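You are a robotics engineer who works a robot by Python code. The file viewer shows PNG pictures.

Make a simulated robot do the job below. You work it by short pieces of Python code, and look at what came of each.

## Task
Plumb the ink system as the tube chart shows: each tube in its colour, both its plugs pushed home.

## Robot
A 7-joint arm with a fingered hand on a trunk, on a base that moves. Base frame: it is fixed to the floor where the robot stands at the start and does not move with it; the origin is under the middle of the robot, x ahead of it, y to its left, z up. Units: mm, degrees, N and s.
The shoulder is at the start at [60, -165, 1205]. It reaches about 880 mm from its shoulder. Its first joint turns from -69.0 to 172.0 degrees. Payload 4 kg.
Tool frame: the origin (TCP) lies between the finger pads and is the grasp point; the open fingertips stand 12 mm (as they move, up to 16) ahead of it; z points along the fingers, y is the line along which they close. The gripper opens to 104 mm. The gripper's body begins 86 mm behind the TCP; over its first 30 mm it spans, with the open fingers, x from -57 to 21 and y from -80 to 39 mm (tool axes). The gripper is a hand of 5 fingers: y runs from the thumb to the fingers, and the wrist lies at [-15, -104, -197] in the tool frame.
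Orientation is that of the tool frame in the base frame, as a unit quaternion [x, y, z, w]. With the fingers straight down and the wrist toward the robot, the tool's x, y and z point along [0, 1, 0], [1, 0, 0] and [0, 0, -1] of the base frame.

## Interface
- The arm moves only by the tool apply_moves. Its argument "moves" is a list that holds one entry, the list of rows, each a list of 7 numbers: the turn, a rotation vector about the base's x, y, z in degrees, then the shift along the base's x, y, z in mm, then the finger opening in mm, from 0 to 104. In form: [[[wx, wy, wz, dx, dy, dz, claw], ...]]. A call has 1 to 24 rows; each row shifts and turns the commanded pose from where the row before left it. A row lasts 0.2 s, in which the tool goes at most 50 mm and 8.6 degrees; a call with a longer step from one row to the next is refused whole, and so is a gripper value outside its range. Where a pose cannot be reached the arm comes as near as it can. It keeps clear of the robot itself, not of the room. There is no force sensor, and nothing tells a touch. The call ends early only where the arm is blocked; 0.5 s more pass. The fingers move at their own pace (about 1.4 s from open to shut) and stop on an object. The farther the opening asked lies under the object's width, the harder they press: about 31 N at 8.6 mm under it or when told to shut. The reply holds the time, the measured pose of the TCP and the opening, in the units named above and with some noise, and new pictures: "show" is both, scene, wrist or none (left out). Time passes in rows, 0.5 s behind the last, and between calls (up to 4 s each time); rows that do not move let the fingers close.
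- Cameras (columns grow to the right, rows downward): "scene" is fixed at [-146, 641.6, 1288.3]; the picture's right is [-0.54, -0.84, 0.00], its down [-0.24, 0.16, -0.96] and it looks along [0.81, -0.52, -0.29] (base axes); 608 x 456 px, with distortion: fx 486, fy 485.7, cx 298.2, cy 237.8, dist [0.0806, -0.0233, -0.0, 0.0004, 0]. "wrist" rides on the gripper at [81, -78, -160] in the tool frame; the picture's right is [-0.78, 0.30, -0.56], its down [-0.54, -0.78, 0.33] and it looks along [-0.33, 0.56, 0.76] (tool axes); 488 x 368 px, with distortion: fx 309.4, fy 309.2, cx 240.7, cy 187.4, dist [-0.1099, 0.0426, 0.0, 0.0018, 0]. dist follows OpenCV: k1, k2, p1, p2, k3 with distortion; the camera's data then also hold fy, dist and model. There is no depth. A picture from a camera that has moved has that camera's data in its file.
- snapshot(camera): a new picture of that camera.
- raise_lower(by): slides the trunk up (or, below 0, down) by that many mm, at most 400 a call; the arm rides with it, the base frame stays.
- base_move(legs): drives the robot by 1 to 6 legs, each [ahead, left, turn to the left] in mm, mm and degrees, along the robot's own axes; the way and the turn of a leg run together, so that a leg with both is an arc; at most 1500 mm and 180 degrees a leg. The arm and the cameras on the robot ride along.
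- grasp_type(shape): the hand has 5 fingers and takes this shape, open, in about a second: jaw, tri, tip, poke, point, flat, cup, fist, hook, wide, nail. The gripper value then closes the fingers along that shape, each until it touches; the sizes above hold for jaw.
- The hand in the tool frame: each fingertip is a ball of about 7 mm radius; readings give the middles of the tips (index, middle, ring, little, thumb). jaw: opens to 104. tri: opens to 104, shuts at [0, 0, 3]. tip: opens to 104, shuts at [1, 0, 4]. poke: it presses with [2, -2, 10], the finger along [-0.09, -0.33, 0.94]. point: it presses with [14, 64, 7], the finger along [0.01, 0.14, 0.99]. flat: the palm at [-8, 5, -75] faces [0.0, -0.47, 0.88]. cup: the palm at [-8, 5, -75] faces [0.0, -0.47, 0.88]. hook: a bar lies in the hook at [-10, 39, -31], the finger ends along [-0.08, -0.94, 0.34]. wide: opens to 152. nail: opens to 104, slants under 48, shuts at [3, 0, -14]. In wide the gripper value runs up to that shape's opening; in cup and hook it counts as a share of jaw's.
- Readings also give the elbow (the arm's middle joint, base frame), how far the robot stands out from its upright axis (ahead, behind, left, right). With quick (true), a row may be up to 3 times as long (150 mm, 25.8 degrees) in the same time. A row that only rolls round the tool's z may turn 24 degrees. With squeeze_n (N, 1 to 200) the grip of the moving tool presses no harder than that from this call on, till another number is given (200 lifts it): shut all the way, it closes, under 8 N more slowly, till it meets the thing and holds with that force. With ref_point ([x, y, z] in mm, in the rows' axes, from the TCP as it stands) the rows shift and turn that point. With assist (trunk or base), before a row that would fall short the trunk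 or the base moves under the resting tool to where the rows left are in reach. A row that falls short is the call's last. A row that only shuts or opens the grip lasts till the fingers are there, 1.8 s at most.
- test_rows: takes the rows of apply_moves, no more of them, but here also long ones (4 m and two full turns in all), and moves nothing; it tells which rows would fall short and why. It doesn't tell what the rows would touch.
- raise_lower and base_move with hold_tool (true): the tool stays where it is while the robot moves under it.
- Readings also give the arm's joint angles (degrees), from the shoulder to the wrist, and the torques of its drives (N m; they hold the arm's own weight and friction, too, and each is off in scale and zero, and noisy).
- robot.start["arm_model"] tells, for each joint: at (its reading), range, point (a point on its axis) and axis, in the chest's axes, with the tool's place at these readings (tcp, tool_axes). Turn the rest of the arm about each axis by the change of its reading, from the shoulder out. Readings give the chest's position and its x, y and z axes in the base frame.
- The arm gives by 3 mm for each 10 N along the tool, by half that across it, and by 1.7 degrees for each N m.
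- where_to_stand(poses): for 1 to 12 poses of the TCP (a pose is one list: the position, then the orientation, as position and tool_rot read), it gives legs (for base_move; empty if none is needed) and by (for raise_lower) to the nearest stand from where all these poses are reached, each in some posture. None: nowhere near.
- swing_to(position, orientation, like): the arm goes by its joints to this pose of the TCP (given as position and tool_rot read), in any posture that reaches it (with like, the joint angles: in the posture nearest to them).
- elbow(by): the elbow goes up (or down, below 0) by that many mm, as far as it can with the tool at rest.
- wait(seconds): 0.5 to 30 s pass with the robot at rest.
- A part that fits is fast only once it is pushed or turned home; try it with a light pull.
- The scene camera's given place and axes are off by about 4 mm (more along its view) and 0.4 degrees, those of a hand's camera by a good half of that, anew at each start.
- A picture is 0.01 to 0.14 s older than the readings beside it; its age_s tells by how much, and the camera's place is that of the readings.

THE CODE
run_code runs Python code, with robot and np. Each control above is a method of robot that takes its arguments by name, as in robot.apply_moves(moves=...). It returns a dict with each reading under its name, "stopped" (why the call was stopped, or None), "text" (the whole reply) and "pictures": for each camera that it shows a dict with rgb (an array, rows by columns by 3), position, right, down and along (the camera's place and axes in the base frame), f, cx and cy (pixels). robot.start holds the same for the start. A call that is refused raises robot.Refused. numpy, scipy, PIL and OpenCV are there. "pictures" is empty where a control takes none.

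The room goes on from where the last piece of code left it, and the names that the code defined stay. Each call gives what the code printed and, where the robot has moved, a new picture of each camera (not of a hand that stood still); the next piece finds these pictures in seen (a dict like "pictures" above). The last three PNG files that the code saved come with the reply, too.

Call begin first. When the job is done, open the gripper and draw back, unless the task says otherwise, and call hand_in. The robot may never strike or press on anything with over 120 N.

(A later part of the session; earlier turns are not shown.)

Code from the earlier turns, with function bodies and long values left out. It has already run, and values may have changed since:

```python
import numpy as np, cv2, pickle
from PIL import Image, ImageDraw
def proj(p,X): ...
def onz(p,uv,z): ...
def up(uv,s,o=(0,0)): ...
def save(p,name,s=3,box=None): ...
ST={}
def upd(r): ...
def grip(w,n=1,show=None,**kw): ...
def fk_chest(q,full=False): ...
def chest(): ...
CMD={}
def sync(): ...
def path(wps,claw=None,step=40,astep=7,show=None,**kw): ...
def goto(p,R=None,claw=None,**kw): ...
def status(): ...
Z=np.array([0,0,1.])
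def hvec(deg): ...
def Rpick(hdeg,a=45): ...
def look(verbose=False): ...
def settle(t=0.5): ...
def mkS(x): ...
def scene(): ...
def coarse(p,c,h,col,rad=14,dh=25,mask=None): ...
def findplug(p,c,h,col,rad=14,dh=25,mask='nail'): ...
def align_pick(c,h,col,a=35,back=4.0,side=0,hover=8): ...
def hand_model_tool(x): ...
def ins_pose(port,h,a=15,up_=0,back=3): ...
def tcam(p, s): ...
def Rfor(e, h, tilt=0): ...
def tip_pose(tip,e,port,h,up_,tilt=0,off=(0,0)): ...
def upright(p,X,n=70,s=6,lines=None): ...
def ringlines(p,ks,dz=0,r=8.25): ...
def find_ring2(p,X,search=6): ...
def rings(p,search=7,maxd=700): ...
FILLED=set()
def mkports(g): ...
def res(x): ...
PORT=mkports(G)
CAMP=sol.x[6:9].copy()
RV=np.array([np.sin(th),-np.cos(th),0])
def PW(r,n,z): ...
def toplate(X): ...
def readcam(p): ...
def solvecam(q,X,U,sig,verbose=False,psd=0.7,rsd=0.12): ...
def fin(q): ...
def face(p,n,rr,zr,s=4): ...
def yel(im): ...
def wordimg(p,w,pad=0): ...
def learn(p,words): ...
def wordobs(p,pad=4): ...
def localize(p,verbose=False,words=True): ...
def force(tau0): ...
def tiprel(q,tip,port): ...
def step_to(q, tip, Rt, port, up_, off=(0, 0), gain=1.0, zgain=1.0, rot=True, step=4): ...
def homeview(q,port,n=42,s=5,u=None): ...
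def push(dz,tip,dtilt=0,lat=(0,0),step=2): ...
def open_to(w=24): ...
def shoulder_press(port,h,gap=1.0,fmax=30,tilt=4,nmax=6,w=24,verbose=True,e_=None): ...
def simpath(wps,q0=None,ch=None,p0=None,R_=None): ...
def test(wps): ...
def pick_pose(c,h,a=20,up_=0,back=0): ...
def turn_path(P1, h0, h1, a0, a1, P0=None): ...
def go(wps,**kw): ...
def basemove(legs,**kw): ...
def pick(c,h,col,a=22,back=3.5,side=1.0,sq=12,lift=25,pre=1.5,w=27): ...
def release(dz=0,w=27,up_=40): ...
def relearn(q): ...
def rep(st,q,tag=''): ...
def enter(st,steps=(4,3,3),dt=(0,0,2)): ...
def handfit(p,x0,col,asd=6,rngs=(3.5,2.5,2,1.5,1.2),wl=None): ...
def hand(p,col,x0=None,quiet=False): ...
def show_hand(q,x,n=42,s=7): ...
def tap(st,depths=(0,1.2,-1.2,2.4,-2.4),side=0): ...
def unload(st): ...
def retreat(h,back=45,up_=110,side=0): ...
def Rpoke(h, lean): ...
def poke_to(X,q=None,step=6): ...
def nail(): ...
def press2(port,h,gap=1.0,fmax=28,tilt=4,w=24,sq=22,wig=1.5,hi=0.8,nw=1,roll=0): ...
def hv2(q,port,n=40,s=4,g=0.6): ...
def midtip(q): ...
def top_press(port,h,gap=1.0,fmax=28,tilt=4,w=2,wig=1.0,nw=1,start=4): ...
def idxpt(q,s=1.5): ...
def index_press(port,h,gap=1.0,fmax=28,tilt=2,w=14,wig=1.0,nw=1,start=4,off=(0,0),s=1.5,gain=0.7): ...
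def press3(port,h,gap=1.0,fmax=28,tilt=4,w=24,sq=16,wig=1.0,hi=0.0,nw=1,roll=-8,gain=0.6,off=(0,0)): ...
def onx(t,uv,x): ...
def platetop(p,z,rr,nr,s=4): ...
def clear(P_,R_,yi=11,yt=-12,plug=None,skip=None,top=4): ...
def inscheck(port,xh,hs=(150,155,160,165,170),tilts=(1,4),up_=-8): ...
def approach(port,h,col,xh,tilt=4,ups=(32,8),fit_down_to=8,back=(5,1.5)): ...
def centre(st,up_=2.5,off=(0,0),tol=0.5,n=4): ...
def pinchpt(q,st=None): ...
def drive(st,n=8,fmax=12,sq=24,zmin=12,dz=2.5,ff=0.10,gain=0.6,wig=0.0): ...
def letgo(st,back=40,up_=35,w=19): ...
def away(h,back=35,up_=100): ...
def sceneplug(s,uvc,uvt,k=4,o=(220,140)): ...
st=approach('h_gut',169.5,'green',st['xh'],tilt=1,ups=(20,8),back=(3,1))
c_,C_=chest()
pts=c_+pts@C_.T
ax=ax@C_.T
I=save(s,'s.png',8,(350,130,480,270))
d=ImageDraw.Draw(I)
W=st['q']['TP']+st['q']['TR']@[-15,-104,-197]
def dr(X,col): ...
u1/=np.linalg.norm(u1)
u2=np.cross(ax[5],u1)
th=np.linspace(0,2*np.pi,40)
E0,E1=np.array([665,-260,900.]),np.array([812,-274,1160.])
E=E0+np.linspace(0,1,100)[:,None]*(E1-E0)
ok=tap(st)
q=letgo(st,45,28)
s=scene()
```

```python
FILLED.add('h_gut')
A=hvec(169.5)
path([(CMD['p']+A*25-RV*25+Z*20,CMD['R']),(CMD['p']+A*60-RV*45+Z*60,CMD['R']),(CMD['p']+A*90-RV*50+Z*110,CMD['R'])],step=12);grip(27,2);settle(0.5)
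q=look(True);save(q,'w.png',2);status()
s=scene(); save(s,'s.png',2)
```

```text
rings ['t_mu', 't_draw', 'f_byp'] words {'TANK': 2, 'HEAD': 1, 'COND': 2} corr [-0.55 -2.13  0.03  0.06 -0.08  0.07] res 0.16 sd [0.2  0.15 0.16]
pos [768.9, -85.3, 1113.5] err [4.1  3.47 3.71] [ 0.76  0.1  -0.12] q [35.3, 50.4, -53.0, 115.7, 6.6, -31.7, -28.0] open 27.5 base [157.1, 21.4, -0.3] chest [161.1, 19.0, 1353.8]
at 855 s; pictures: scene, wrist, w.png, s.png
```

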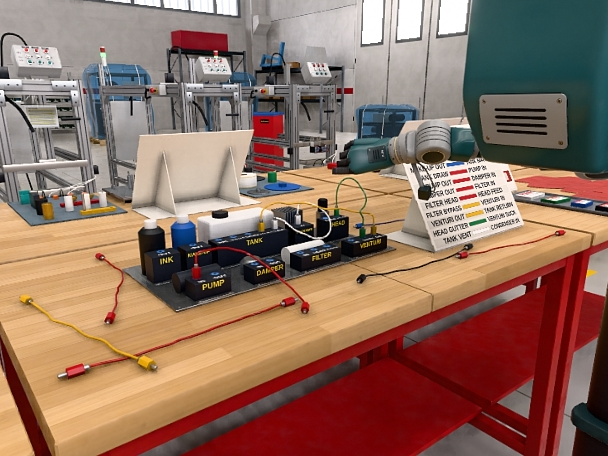

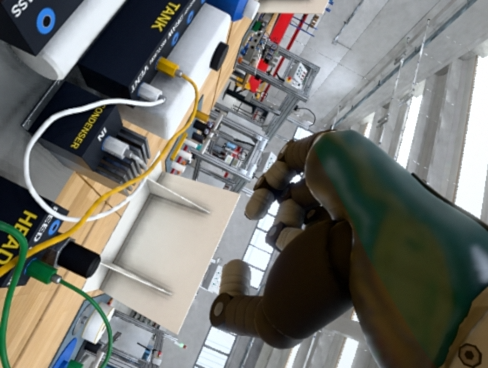

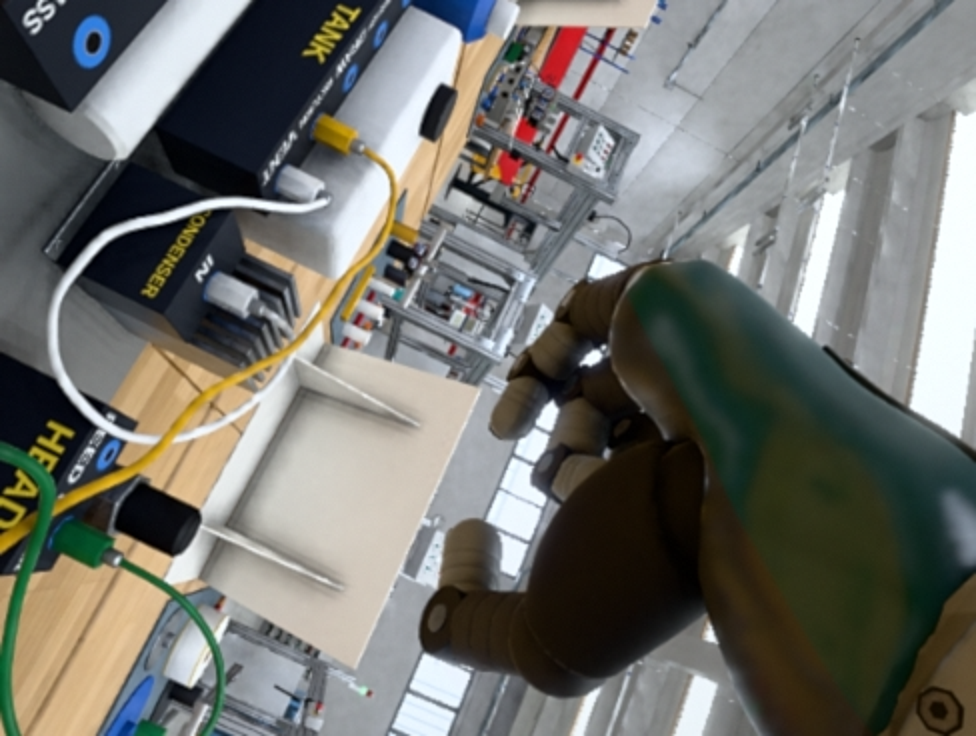

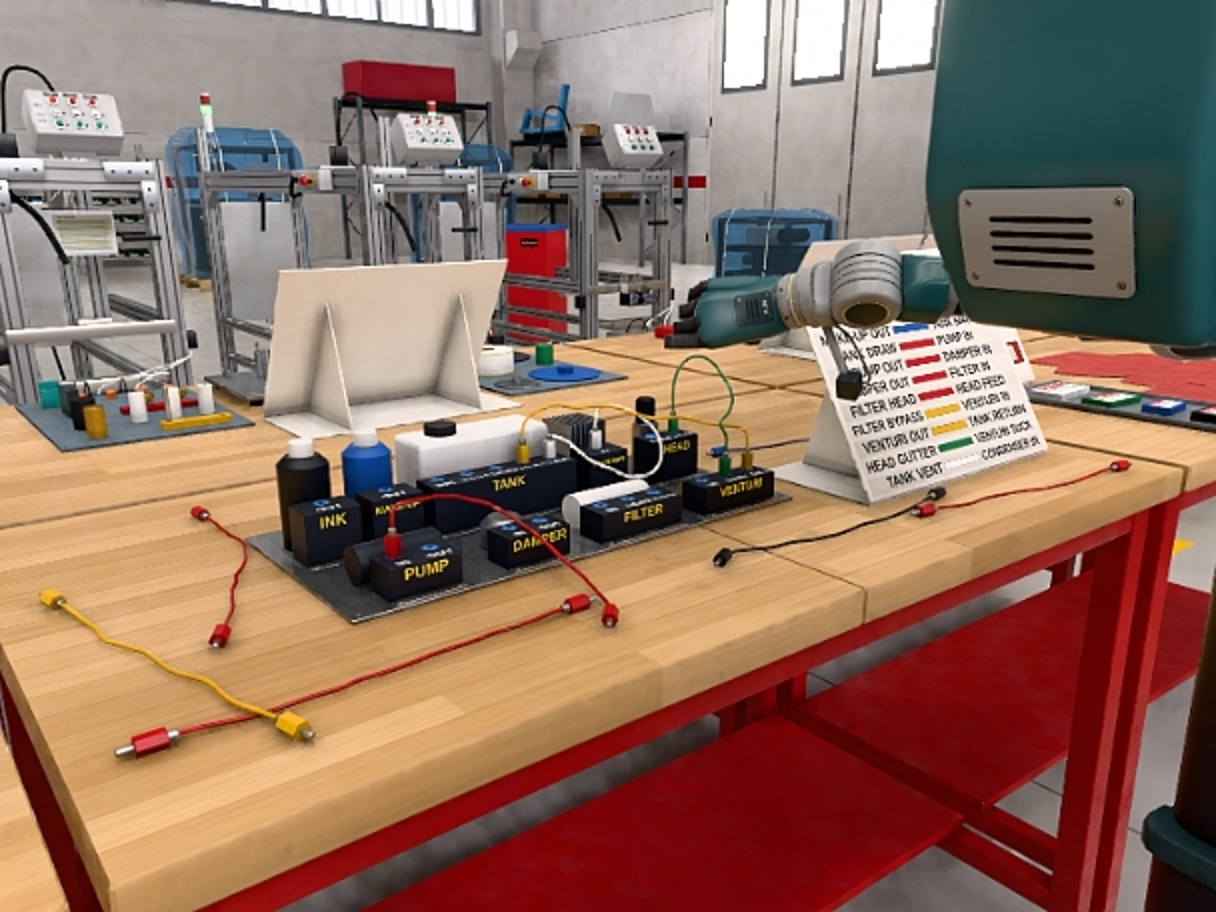

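```python
goto(np.array([640,-120,1110.]),step=35)
upd(robot.elbow(by=120));sync();status()
Ph,Rh=pick_pose([592,-305],92,22,26,3.5)
P0=np.array([570,-200,1060.])
wps=[(P0,Rpick(150,35)),(np.array([570,-260,1020.]),Rpick(110,22)),(Ph+Z*60,Rh),(Ph,Rh)];print(simpath(wps));go(wps,step=35,astep=8);settle(0.5)
q=look(True);save(q,'w.png',2);status()
c,h,info=findplug(q,[592,-305],92,'red',rad=18,dh=30)
```

```text
pos [640.6, -115.2, 1113.9] err [0. 0. 0.] [0. 0. 0.] q [78.0, 70.2, -117.7, 136.8, -34.2, -44.6, 25.6] open 27.1 base [157.1, 21.4, -0.3] chest [160.3, 19.0, 1358.7]
(True, array([  73.,   80., -120.,  100.,  105.,   -3.,    2.]), 3, 'elbow z', 1327)
rings [] words {'VENTURI': 3} corr [-0.19 -0.16 -0.53 -0.03  0.03 -0.  ] res 0.05 sd [0.57 0.44 0.52]
pos [591.0, -308.5, 918.2] err [-0.82 -2.87 -0.41] [ 0.02 -0.24  0.1 ] q [74.6, 81.6, -121.2, 101.1, 102.8, -3.3, 4.5] open 27.1 base [157.1, 21.4, -0.3] chest [161.1, 18.2, 1352.5]
 plug [ 591.31 -311.22  904.88   86.33   -0.      2.5 ] coarse [ 589.74 -311.45] 86 score 0.55 n 126 med 0.12 rings 0
at 866 s; pictures: scene, wrist, w.png
```

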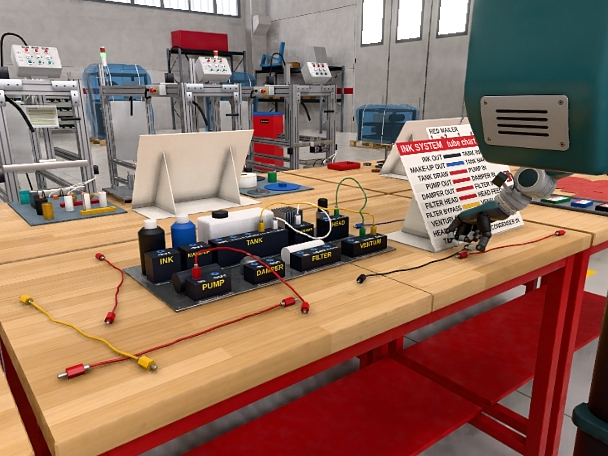

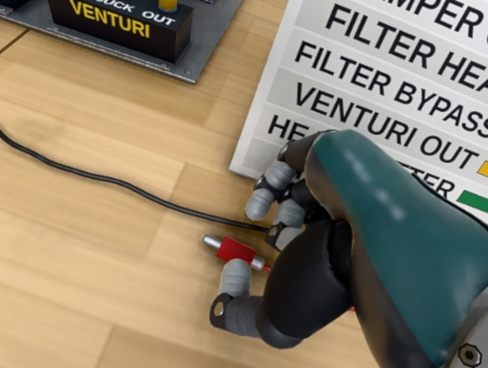

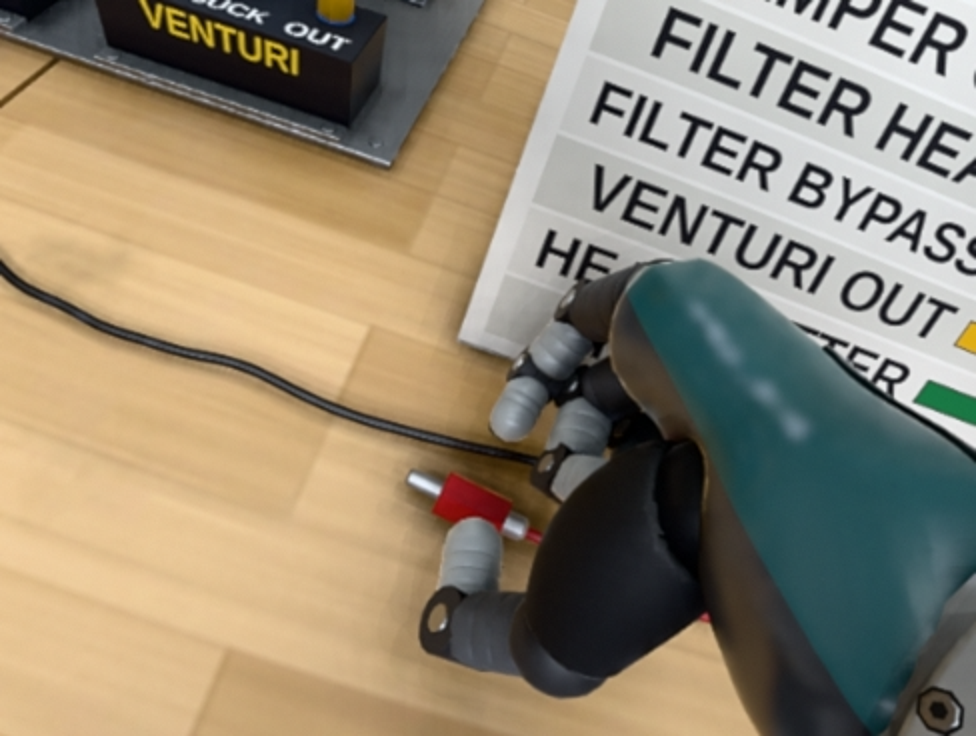

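```python
print(onz(q,[(240,222.5),(250,225),(262,228)],902.3))
xh,ih,h=pick(c,h,'red',a=22,w=22,side=0.3);status()
```

```text
[[ 614.61 -306.86  902.3 ]
 [ 615.92 -314.02  902.3 ]
 [ 617.5  -322.7   902.3 ]]
 plug [ 590.41 -311.17  907.16   86.31   -0.01    3.97] coarse [ 589.77 -311.08] 85.33084002840421 score 0.50 n 123 med 0.16 rings 0
 plug [ 592.48 -311.72  904.53   86.9    -0.02    1.44] coarse [ 591.21 -311.59] 86.30694467174548 score 0.65 n 141 med 0.10 rings 0
 down: e [-0.26 -1.35 -1.69] F [-1.14 -0.2   5.88]
 shut: open 12.8 idx [  3.1  12.5 -13.9] thb [  2.9 -13.5 -15.5] dist 26.0
 lifted: open 9.8 idx [  3.1  12.7 -13.3] thb [  2.6 -12.1 -15. ] dist 24.9
 hand: c [ 5.71 -0.16 -9.94] ang [14.44  0.06  3.8 ] s 0.994 tip [27.51 -0.13 -4.33] near [ -0.16 -10.56] ymid 0.3 n 99 med 0.10 cost 20
pos [592.6, -312.2, 918.2] err [ 1.15 -3.35 -0.86] [ 0.12 -0.3   0.1 ] q [57.8, 84.0, -101.4, 103.9, 57.0, -7.3, 52.1] open 9.8 base [157.1, 21.4, -0.3] chest [159.6, 18.1, 1344.5]
at 874 s; pictures: scene, wrist, pick.png
```

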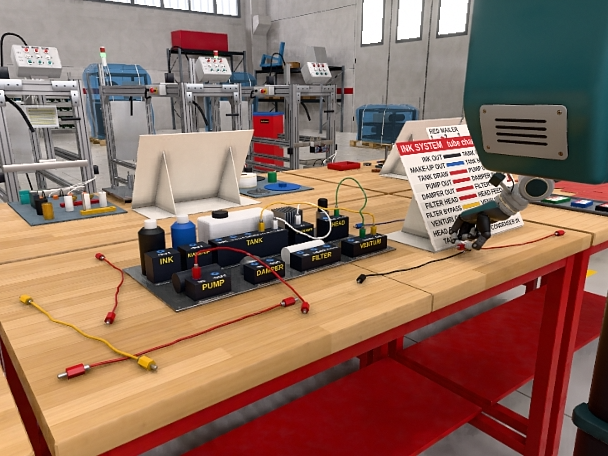

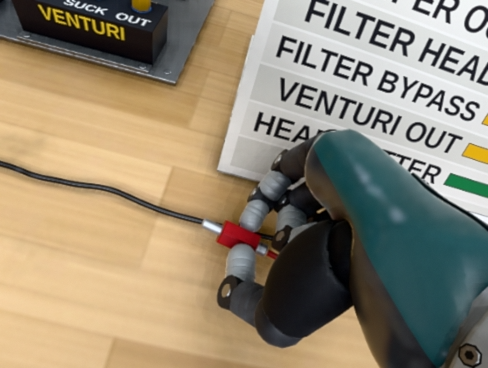

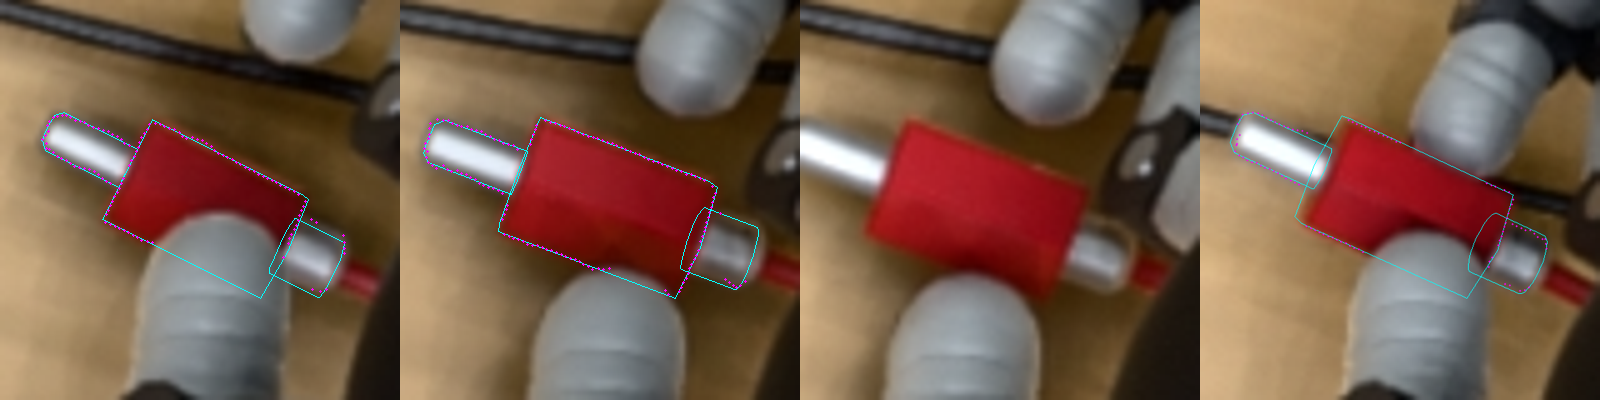

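```python
grip(0,2,squeeze_n=18)
e=ih['e'];hI=160;port='f_head'
Rt=Rfor(e,hI,10);Pt=PORT[port]+hvec(hI)*75;Pt[2]=1005
wps=[(np.array([560,-270,945.]),CMD['R']),(np.array([550,100,950.]),CMD['R'])]
print(simpath(wps));go(wps,step=30,astep=6)
s=scene(); save(s,'s0.png',3,(220,140,600,380))
wps=[(np.array([555,100,990.]),Rpick(125,30)),(np.array([570,90,1010.]),Rpick(160,45)),(np.array([610,70,1015.]),Rt),(Pt,Rt)]
print(simpath(wps));go(wps,step=25,astep=6)
q=look(True);xh,ih=hand(q,'red',xh);show_hand(q,xh).save('h.png');status()
s=scene(); save(s,'s.png',4,(220,140,500,340))
```

```text
(True, array([ 45.,  31., -89., 123.,   6., -76., 106.]), 14, 'elbow z', 1132)
(True, array([  78.,   22., -125.,  116.,  -15.,  -77.,   42.]), 17, 'elbow z', 1141)
rings ['d_out', 'f_in', 'f_head', 'f_byp'] words {'INK': 2, 'TANK': 3, 'DAMPER': 3, 'FILTER': 4, 'COND': 1, 'MAKEUP': 1} corr [-0.83 -0.35 -0.31  0.07 -0.09  0.03] res 0.21 sd [0.16 0.07 0.09]
 hand: c [ 5.76 -0.77 -9.89] ang [12.36  2.61  2.67] s 0.966 tip [27.11  0.23 -5.22] near [ -0.88 -10.43] ymid -0.4 n 90 med 0.04 cost 5
pos [678.0, 47.5, 1004.1] err [ 4.06 -3.54 -0.9 ] [-0.04 -0.25  0.09] q [72.4, 24.9, -120.8, 114.2, -19.2, -74.8, 37.4] open 8.9 base [157.1, 21.4, -0.3] chest [161.1, 20.1, 1352.5]
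at 887 s; pictures: scene, wrist, s0.png, h.png, s.png
```

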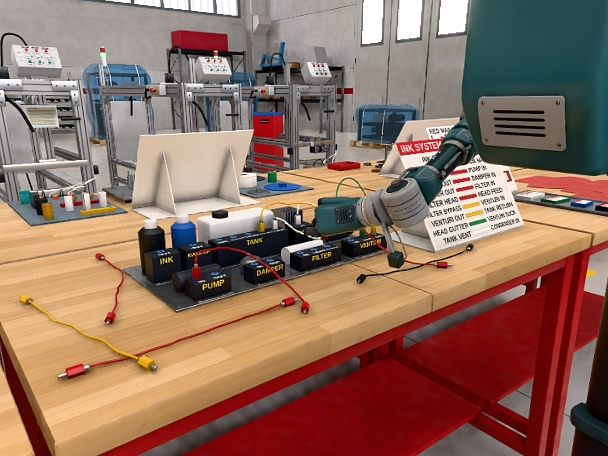

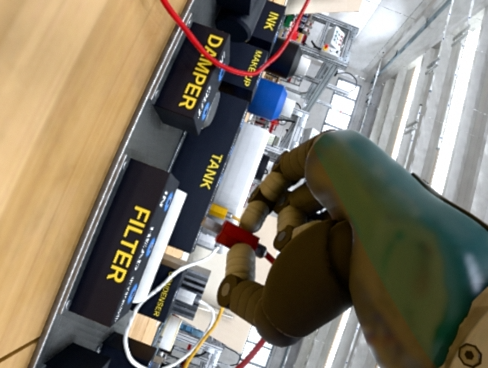

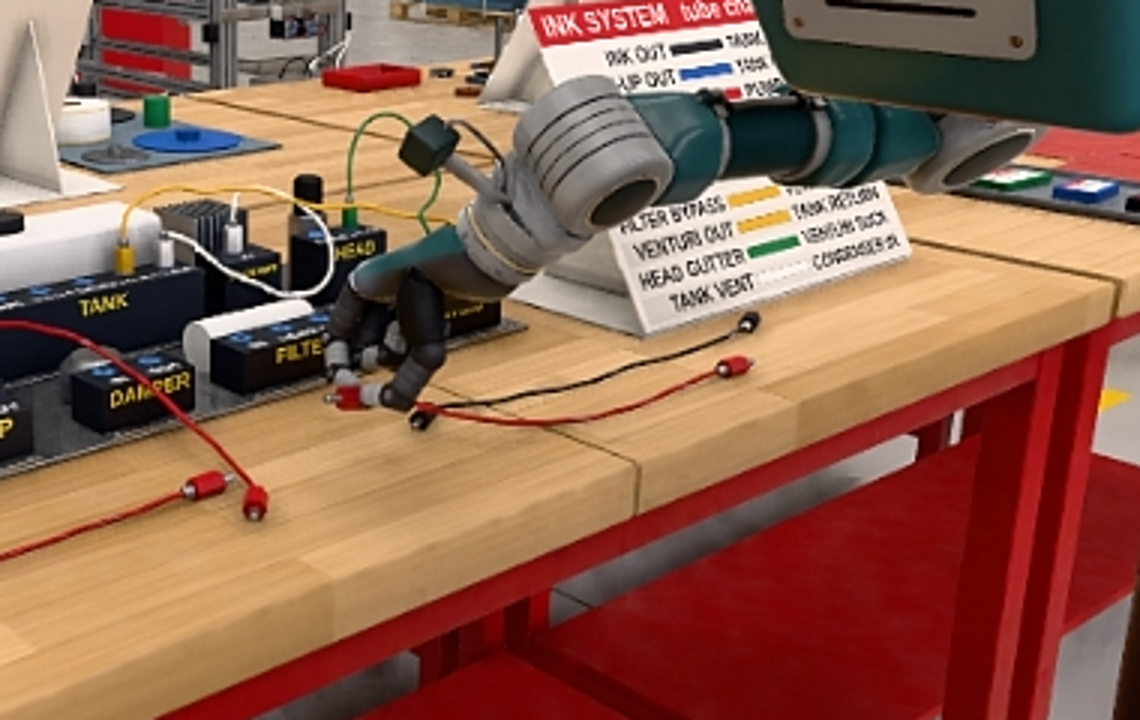

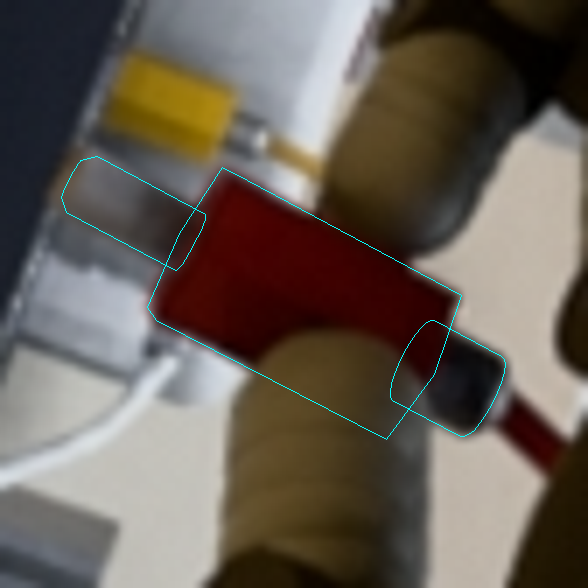

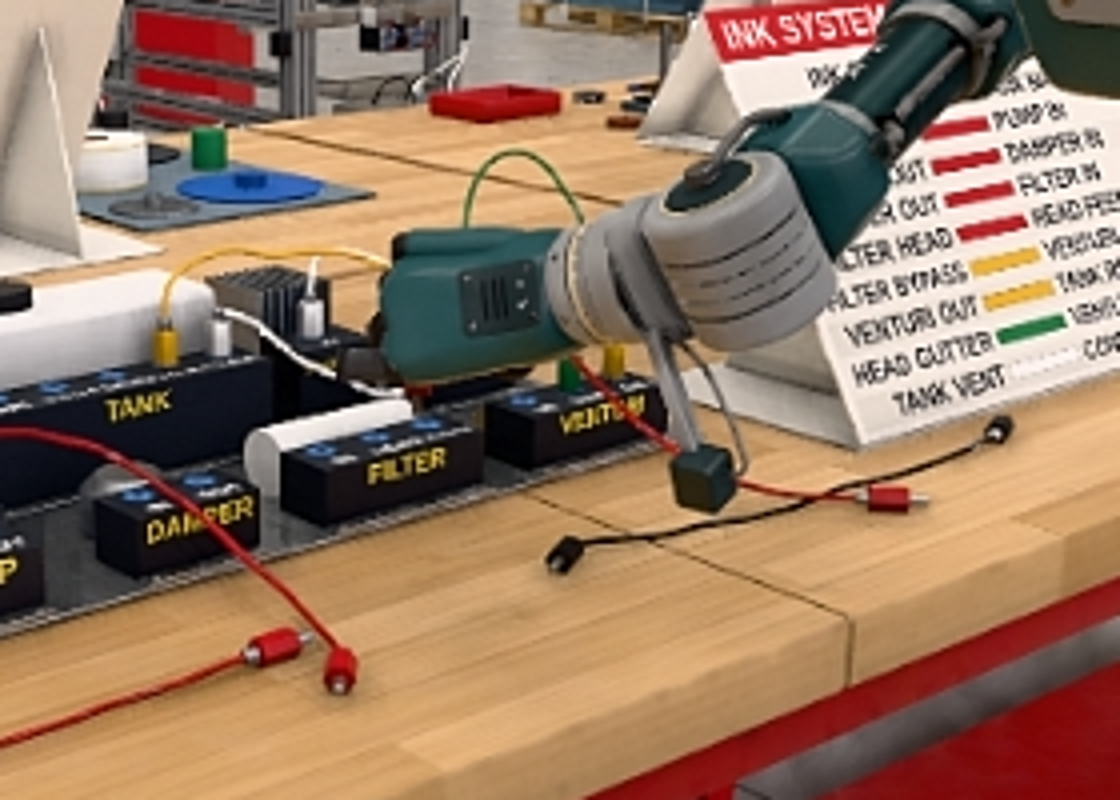

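```python
src='''
def insert(port,h,col,xh,tilt=3,ups=(32,8),back=(2,0),fmax=15.5):
    st=approach(port,h,col,xh,tilt=tilt,ups=ups,back=back)
    globals()['st']=st
    st['ok']=tap(st);print('entered',st['ok'])
    if st['ok']: drive(st,n=12,fmax=fmax,zmin=9)
    return st
'''
open('lib38.py','w').write(src);exec(src)
st=insert('f_head',160,'red',xh,tilt=4)
```

```text
relearnt FILTER 0.52 cc 0.986
 hand: c [ 5.82 -0.72 -9.88] ang [12.25  2.58  2.51] s 0.971 tip [27.28  0.27 -5.22] near [ -0.83 -10.43] ymid -0.4 n 105 med 0.11 cost 16
 up 32 tip [-1.28 -3.5  31.11] lean r,n [1.9 3.6] nr 4 nw 9 corr [ 0.12 -0.33  0.09] cam [ 300.94 -182.27  967.49]
 hand: c [ 5.72 -0.79 -9.92] ang [12.17  1.86  3.64] s 0.964 tip [27.04 -0.08 -5.32] near [ -0.87 -10.44] ymid -0.4 n 87 med 0.07 cost 10
 up 8 tip [ 0.16  1.13 11.1 ] lean r,n [1.  4.3] nr 0 nw 8 corr [-0.48 -0.29  0.96] cam [ 302.1  -177.49  948.2 ]
 clear [(5.9, 'itip', 'fcyl'), (7.7, 'iDIP', 'fcyl'), (11.3, 'cam', 'table'), (11.6, 'itip', 'FILTER')]
  centre tip [-0.05 -0.6   2.64] F [-0. -0. -0.] nw 8 nr 0 cam z 939.8 dist 24.0
  centre tip [ 1.26 -0.07  1.23] F [-0. -0. -0.] nw 8 nr 0 cam z 938.3 dist 24.0
  centre tip [ 0.49 -0.08  1.05] F [-0. -0. -0.] nw 8 nr 0 cam z 938.1 dist 24.6
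  centre tip [ 0.57 -0.32  2.76] F [-0. -0. -0.] nw 8 nr 0 cam z 939.9 dist 24.4
  tap 0.0 tip [ 0.08 -0.64 -2.07] F [-1.52 -1.46  3.28] nw 8 nr 0 cam z 934.9 dist 24.9
     more tip [-2.3   1.58 -2.66] F [3.73 1.53 3.42] nw 8 nr 0 cam z 934.0 dist 23.5
entered True
   start pinch [ 0.38  0.75 20.08] F [-0.86 -1.23  2.88] nw 8 cam z 933.4 dist 24.4
   push pinch [ 0.31  0.49 18.55] F [-0.43 -1.17  3.12] nw 9 cam z 931.5 dist 24.4
   push pinch [ 0.19  0.54 17.34] F [-1.07 -1.95  6.79] nw 6 cam z 930.5 dist 24.4
   push pinch [ 0.09 -0.15 16.09] F [ 0.18 -2.16  8.69] nw 5 cam z 928.7 dist 24.2
   push pinch [-0.03 -0.24 13.33] F [-1.36 -2.57  9.34] nw 5 cam z 926.1 dist 24.1
   push pinch [ 0.01 -0.25 11.36] F [-0.17 -2.47  9.55] nw 5 cam z 924.0 dist 24.0
   push pinch [ 0.06 -0.37 11.13] F [-1.06 -3.52 13.7 ] nw 5 cam z 922.8 dist 24.0
   push pinch [ 0.16 -0.46 10.37] F [-0.79 -3.95 16.51] nw 5 cam z 921.8 dist 24.0
at 905 s; pictures: scene, wrist, app.png, ent.png, drv.png
```

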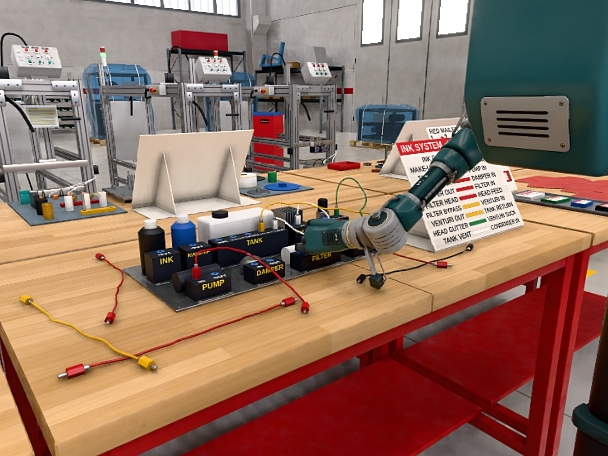

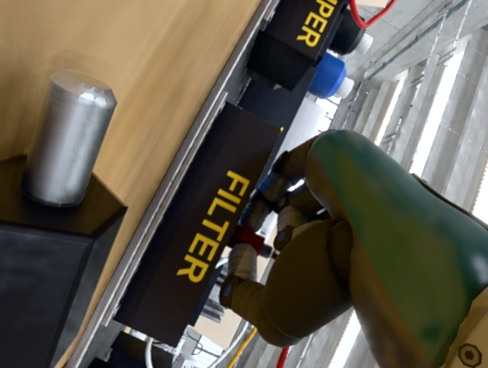

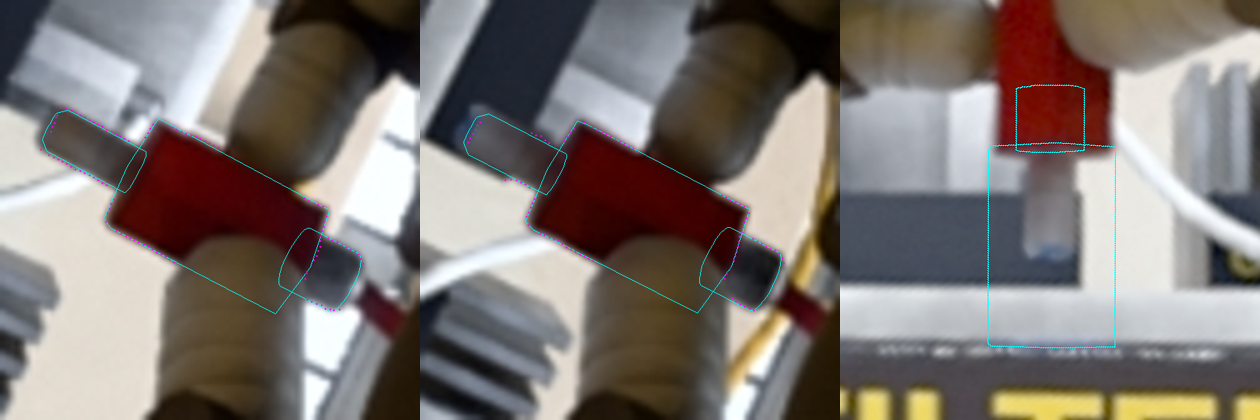

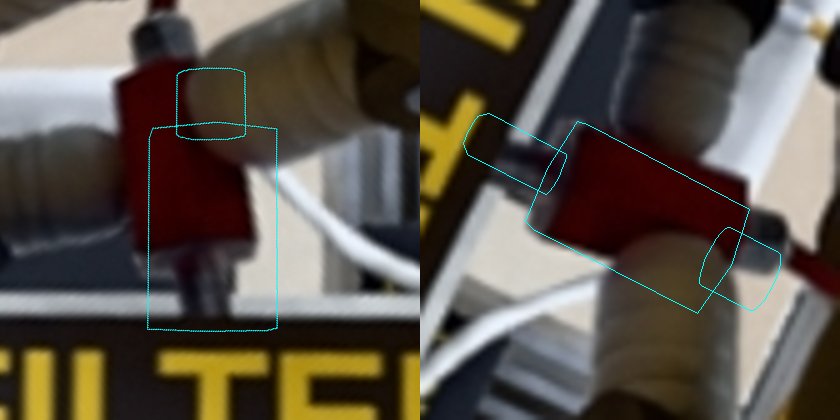

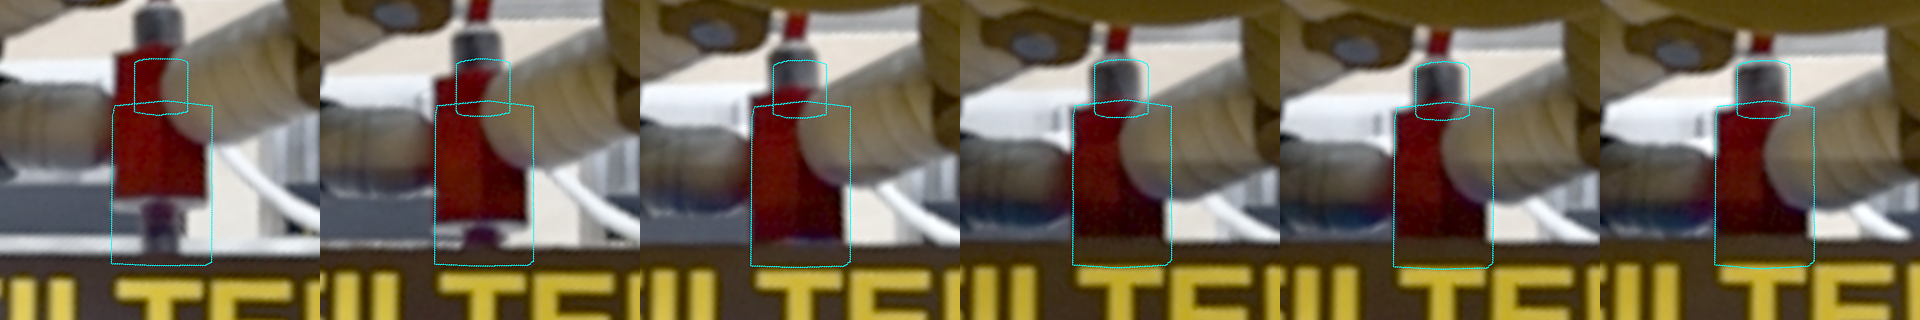

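```python
q=letgo(st,30,32)
FILLED.add('f_head')
away(160,35,90)
s=scene(); save(s,'s.png',4,(220,140,500,340));status()
```

```text
pos [678.7, 50.0, 1074.8] err [ 0.05 -2.52 -0.32] [-0.04  0.05  0.32] q [78.6, 24.8, -118.7, 121.4, -15.4, -81.6, 28.1] open 27.1 base [157.1, 21.4, -0.3] chest [161.3, 20.8, 1350.8]
at 914 s; pictures: scene, wrist, hv.png, s.png
```

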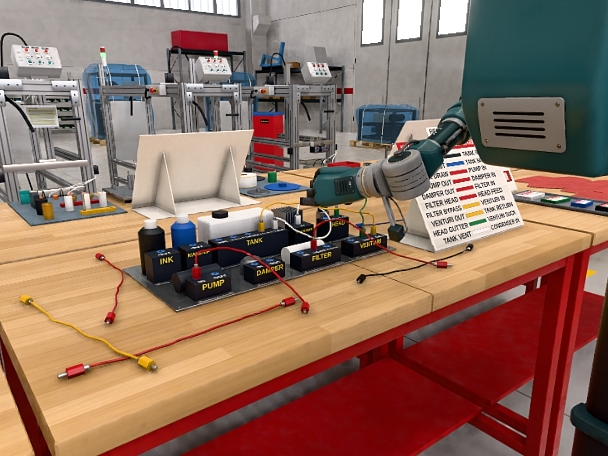

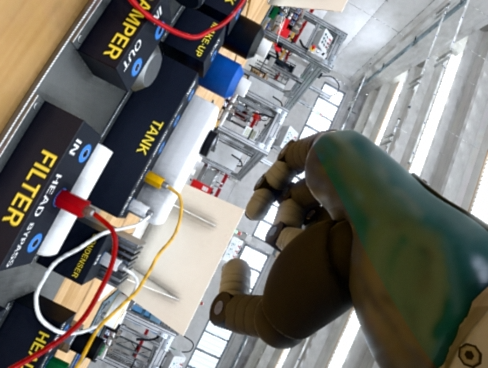

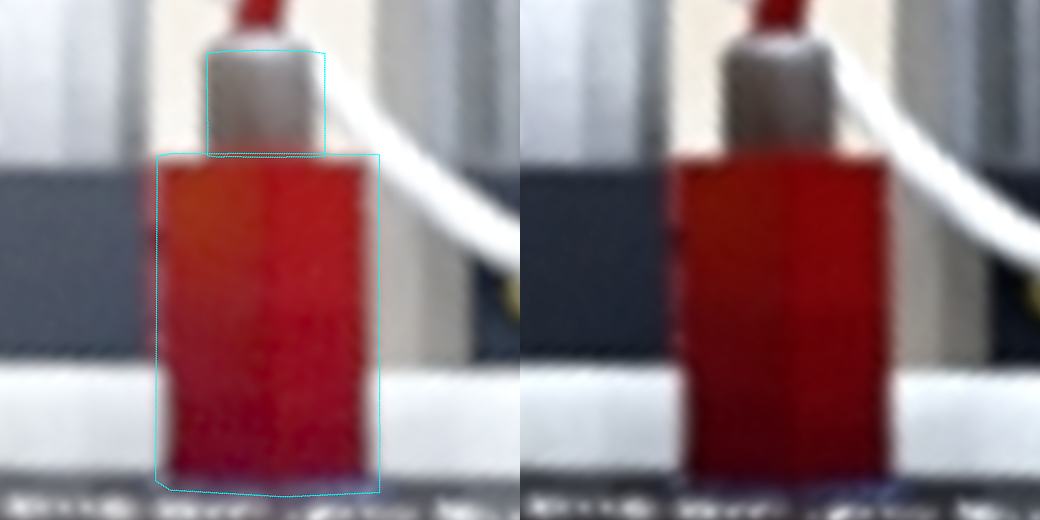

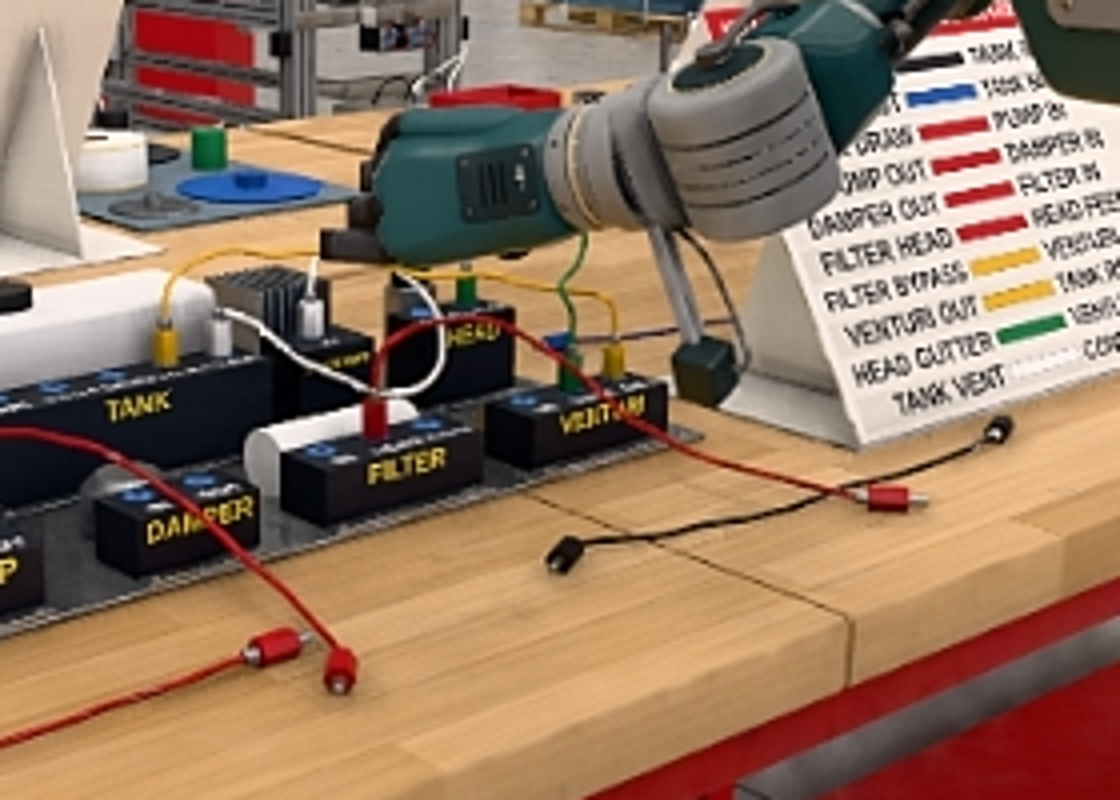

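```python
src='''
def hover(c,h,h0=160,up_=26,via=None,a=22):
    Ph,Rh=pick_pose(c,h,a,up_,3.5);P0=np.array(via if via is not None else [CMD['p'][0]-30,CMD['p'][1],1085.],float)
    wps=[(P0,Rpick(h0,25))]+turn_path(Ph+Z*110,h0,h,25,a,P0)+[(Ph,Rh)]
    print(simpath(wps));go(wps,step=35,astep=8);settle(0.5);q=look(True);save(q,'w.png',2);status();return q
'''
open('lib39.py','w').write(src);exec(src)
c,h=sceneplug(s,(888,499),(927,500))
q=hover(c,h,via=[600,-30,1085])
c,h,info=findplug(q,c,h,'red',rad=18,dh=30)
```

```text
scene plug [ 571.19 -216.39  907.2 ] 232.4165212331684
(True, array([  73.,   40., -109.,   72.,  115.,  -90., -108.]), 17, 'elbow z', 1266)
pos [571.9, -217.6, 918.8] err [ 0.17 -1.58  0.19] [ 0.5   0.34 -0.08] q [72.7, 41.0, -107.3, 73.1, 114.3, -90.8, -107.8] open 27.2 base [157.1, 21.4, -0.3] chest [160.8, 19.1, 1351.4]
 plug [ 571.13 -215.94  907.17  227.26    0.01    3.5 ] coarse [ 571.19 -216.39] 226.4165212331684 score 0.49 n 121 med 0.13 rings 0
at 921 s; pictures: scene, wrist, w.png
```

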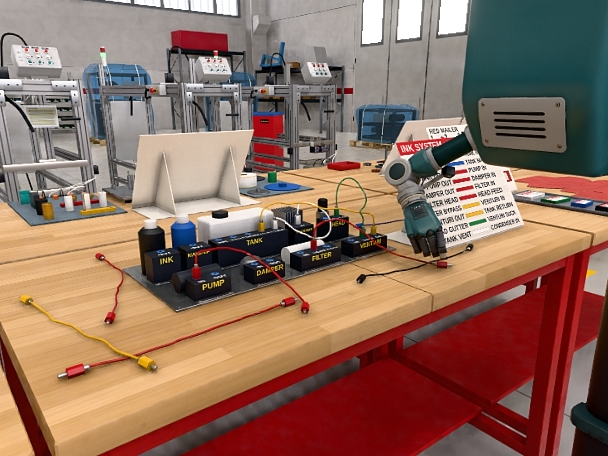

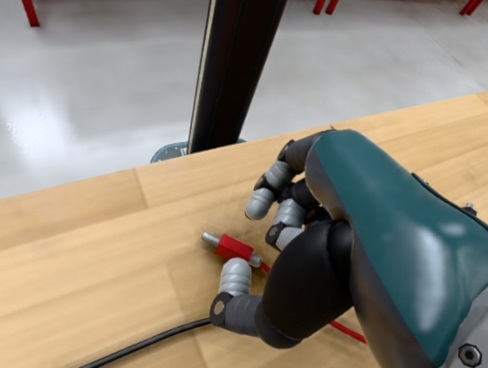

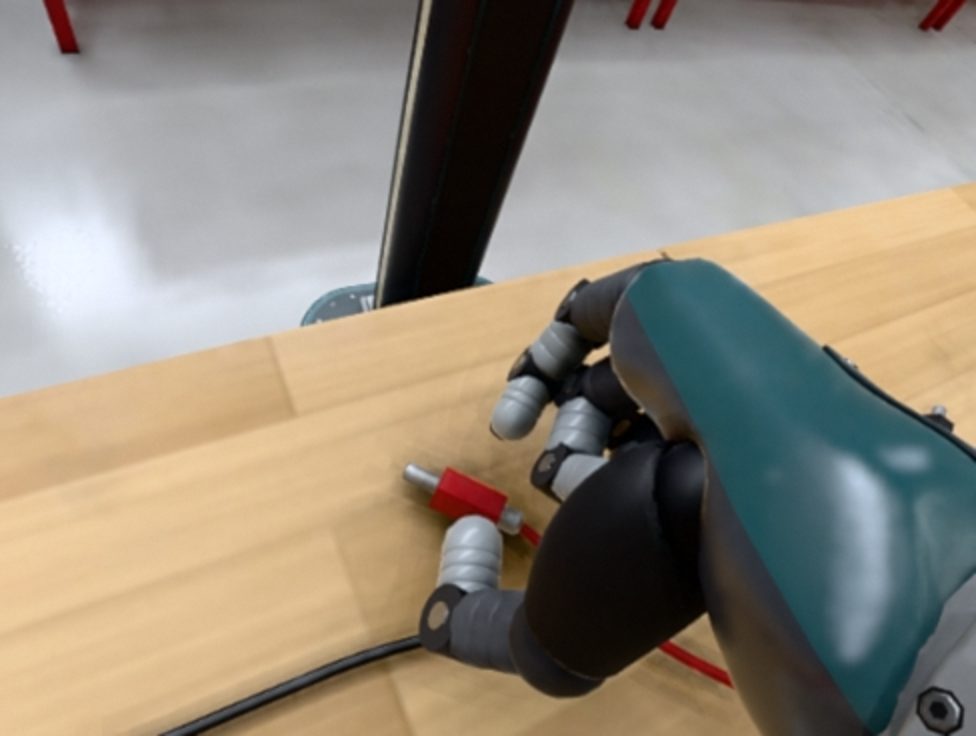

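```python
xh,ih,h=pick(c,h,'red',a=22)
assert 8<ST['opening']<14 and ih['n']>70
grip(0,2,squeeze_n=18)
e=ih['e'];hI=152;port='h_feed'
P0=np.array([590,-170,1000.])
wps=[(CMD['p']+Z*20,CMD['R']),(P0,CMD['R'])]+turn_path([610,-90,1040],h,hI,22,30,P0)
go(wps,step=25,astep=6)
s=scene(); save(s,'s0.png',4,(220,140,500,340))
Rt=Rfor(e,hI,8);Pt=PORT[port]+hvec(hI)*45;Pt[2]=1090
wps=[(np.array([660,-60,1090.]),Rt),(np.array([760,-70,1105.]),Rt),(Pt,Rt)]
print(simpath(wps));print(test(wps),'wrist',Pt+Rt@[-15,-104,-197],'cam',toplate(Pt+Rt@CAMP))
go(wps,step=25,astep=6)
q=look(True);xh,ih=hand(q,'red',xh);show_hand(q,xh).save('h.png');status()
inscheck(port,xh,hs=(145,150,155),tilts=(2,))
s=scene(); save(s,'s.png',4,(220,110,500,310))
```

```text
plug [ 571.12 -215.9   907.16  227.32    0.01    3.98] coarse [ 571.77 -216.17] 226.25599708009238 score 0.48 n 122 med 0.12 rings 0
 plug [ 572.08 -215.34  907.18  226.87   -0.08    0.73] coarse [ 572.12 -215.02] 227.3179559082789 score 0.61 n 137 med 0.10 rings 0
 down: e [ 0.82 -0.43 -1.79] F [0.53 0.11 4.43]
 shut: open 13.1 idx [  2.7  13.2 -15.1] thb [  3.2 -13.2 -16.1] dist 26.4
 lifted: open 10.3 idx [  4.4  12.7 -13.8] thb [  2.9 -11.8 -16.1] dist 24.7
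 hand: c [ 6.09 -0.06 -9.56] ang [19.7   2.2   4.21] s 1.000 tip [27.39  0.81 -1.93] near [ -0.18 -10.56] ymid 0.4 n 112 med 0.09 cost 17
(True, array([  89.,   39., -115.,   97.,    4.,  -43.,   28.]), 10, 'elbow z', 1315)
every row is in reach wrist [ 659.83 -106.62 1198.77] cam [ 398.67  -91.12 1094.99]
rings [] words {'COND': 2} corr [ 0.01  0.51 -0.01  0.02 -0.    0.  ] res 0.05 sd [0.54 0.33 0.43]
 hand: c [ 7.01 -0.38 -9.55] ang [13.46  2.17  1.77] s 0.977 tip [28.52  0.46 -4.4 ] near [ -0.52 -10.44] ymid 0.4 n 111 med 0.06 cost 11
pos [854.9, -98.5, 1093.0] err [ 0.38 -2.55  3.  ] [ 0.19 -0.31 -0.08] q [86.8, 40.1, -111.5, 97.8, 3.4, -43.3, 25.5] open 9.9 base [157.2, 21.4, -0.3] chest [162.8, 19.9, 1351.2]
145 2 cam [410. -37. 951.] [(4.9, 'ptop', 'noz'), (7.7, 'cam', 'VENTURI'), (8.1, 'fer', 'noz'), (9.6, 'itip', 'noz')]
150 2 cam [425. -40. 951.] [(4.8, 'ptop', 'noz'), (8.1, 'fer', 'noz'), (10.4, 'itip', 'noz'), (10.9, 'cam', 'VENTURI')]
155 2 cam [441. -42. 951.] [(4.8, 'ptop', 'noz'), (8.1, 'fer', 'noz'), (11.2, 'itip', 'noz'), (11.9, 'itip', 'HEADB')]
at 938 s; pictures: scene, wrist, s0.png, h.png, s.png
```

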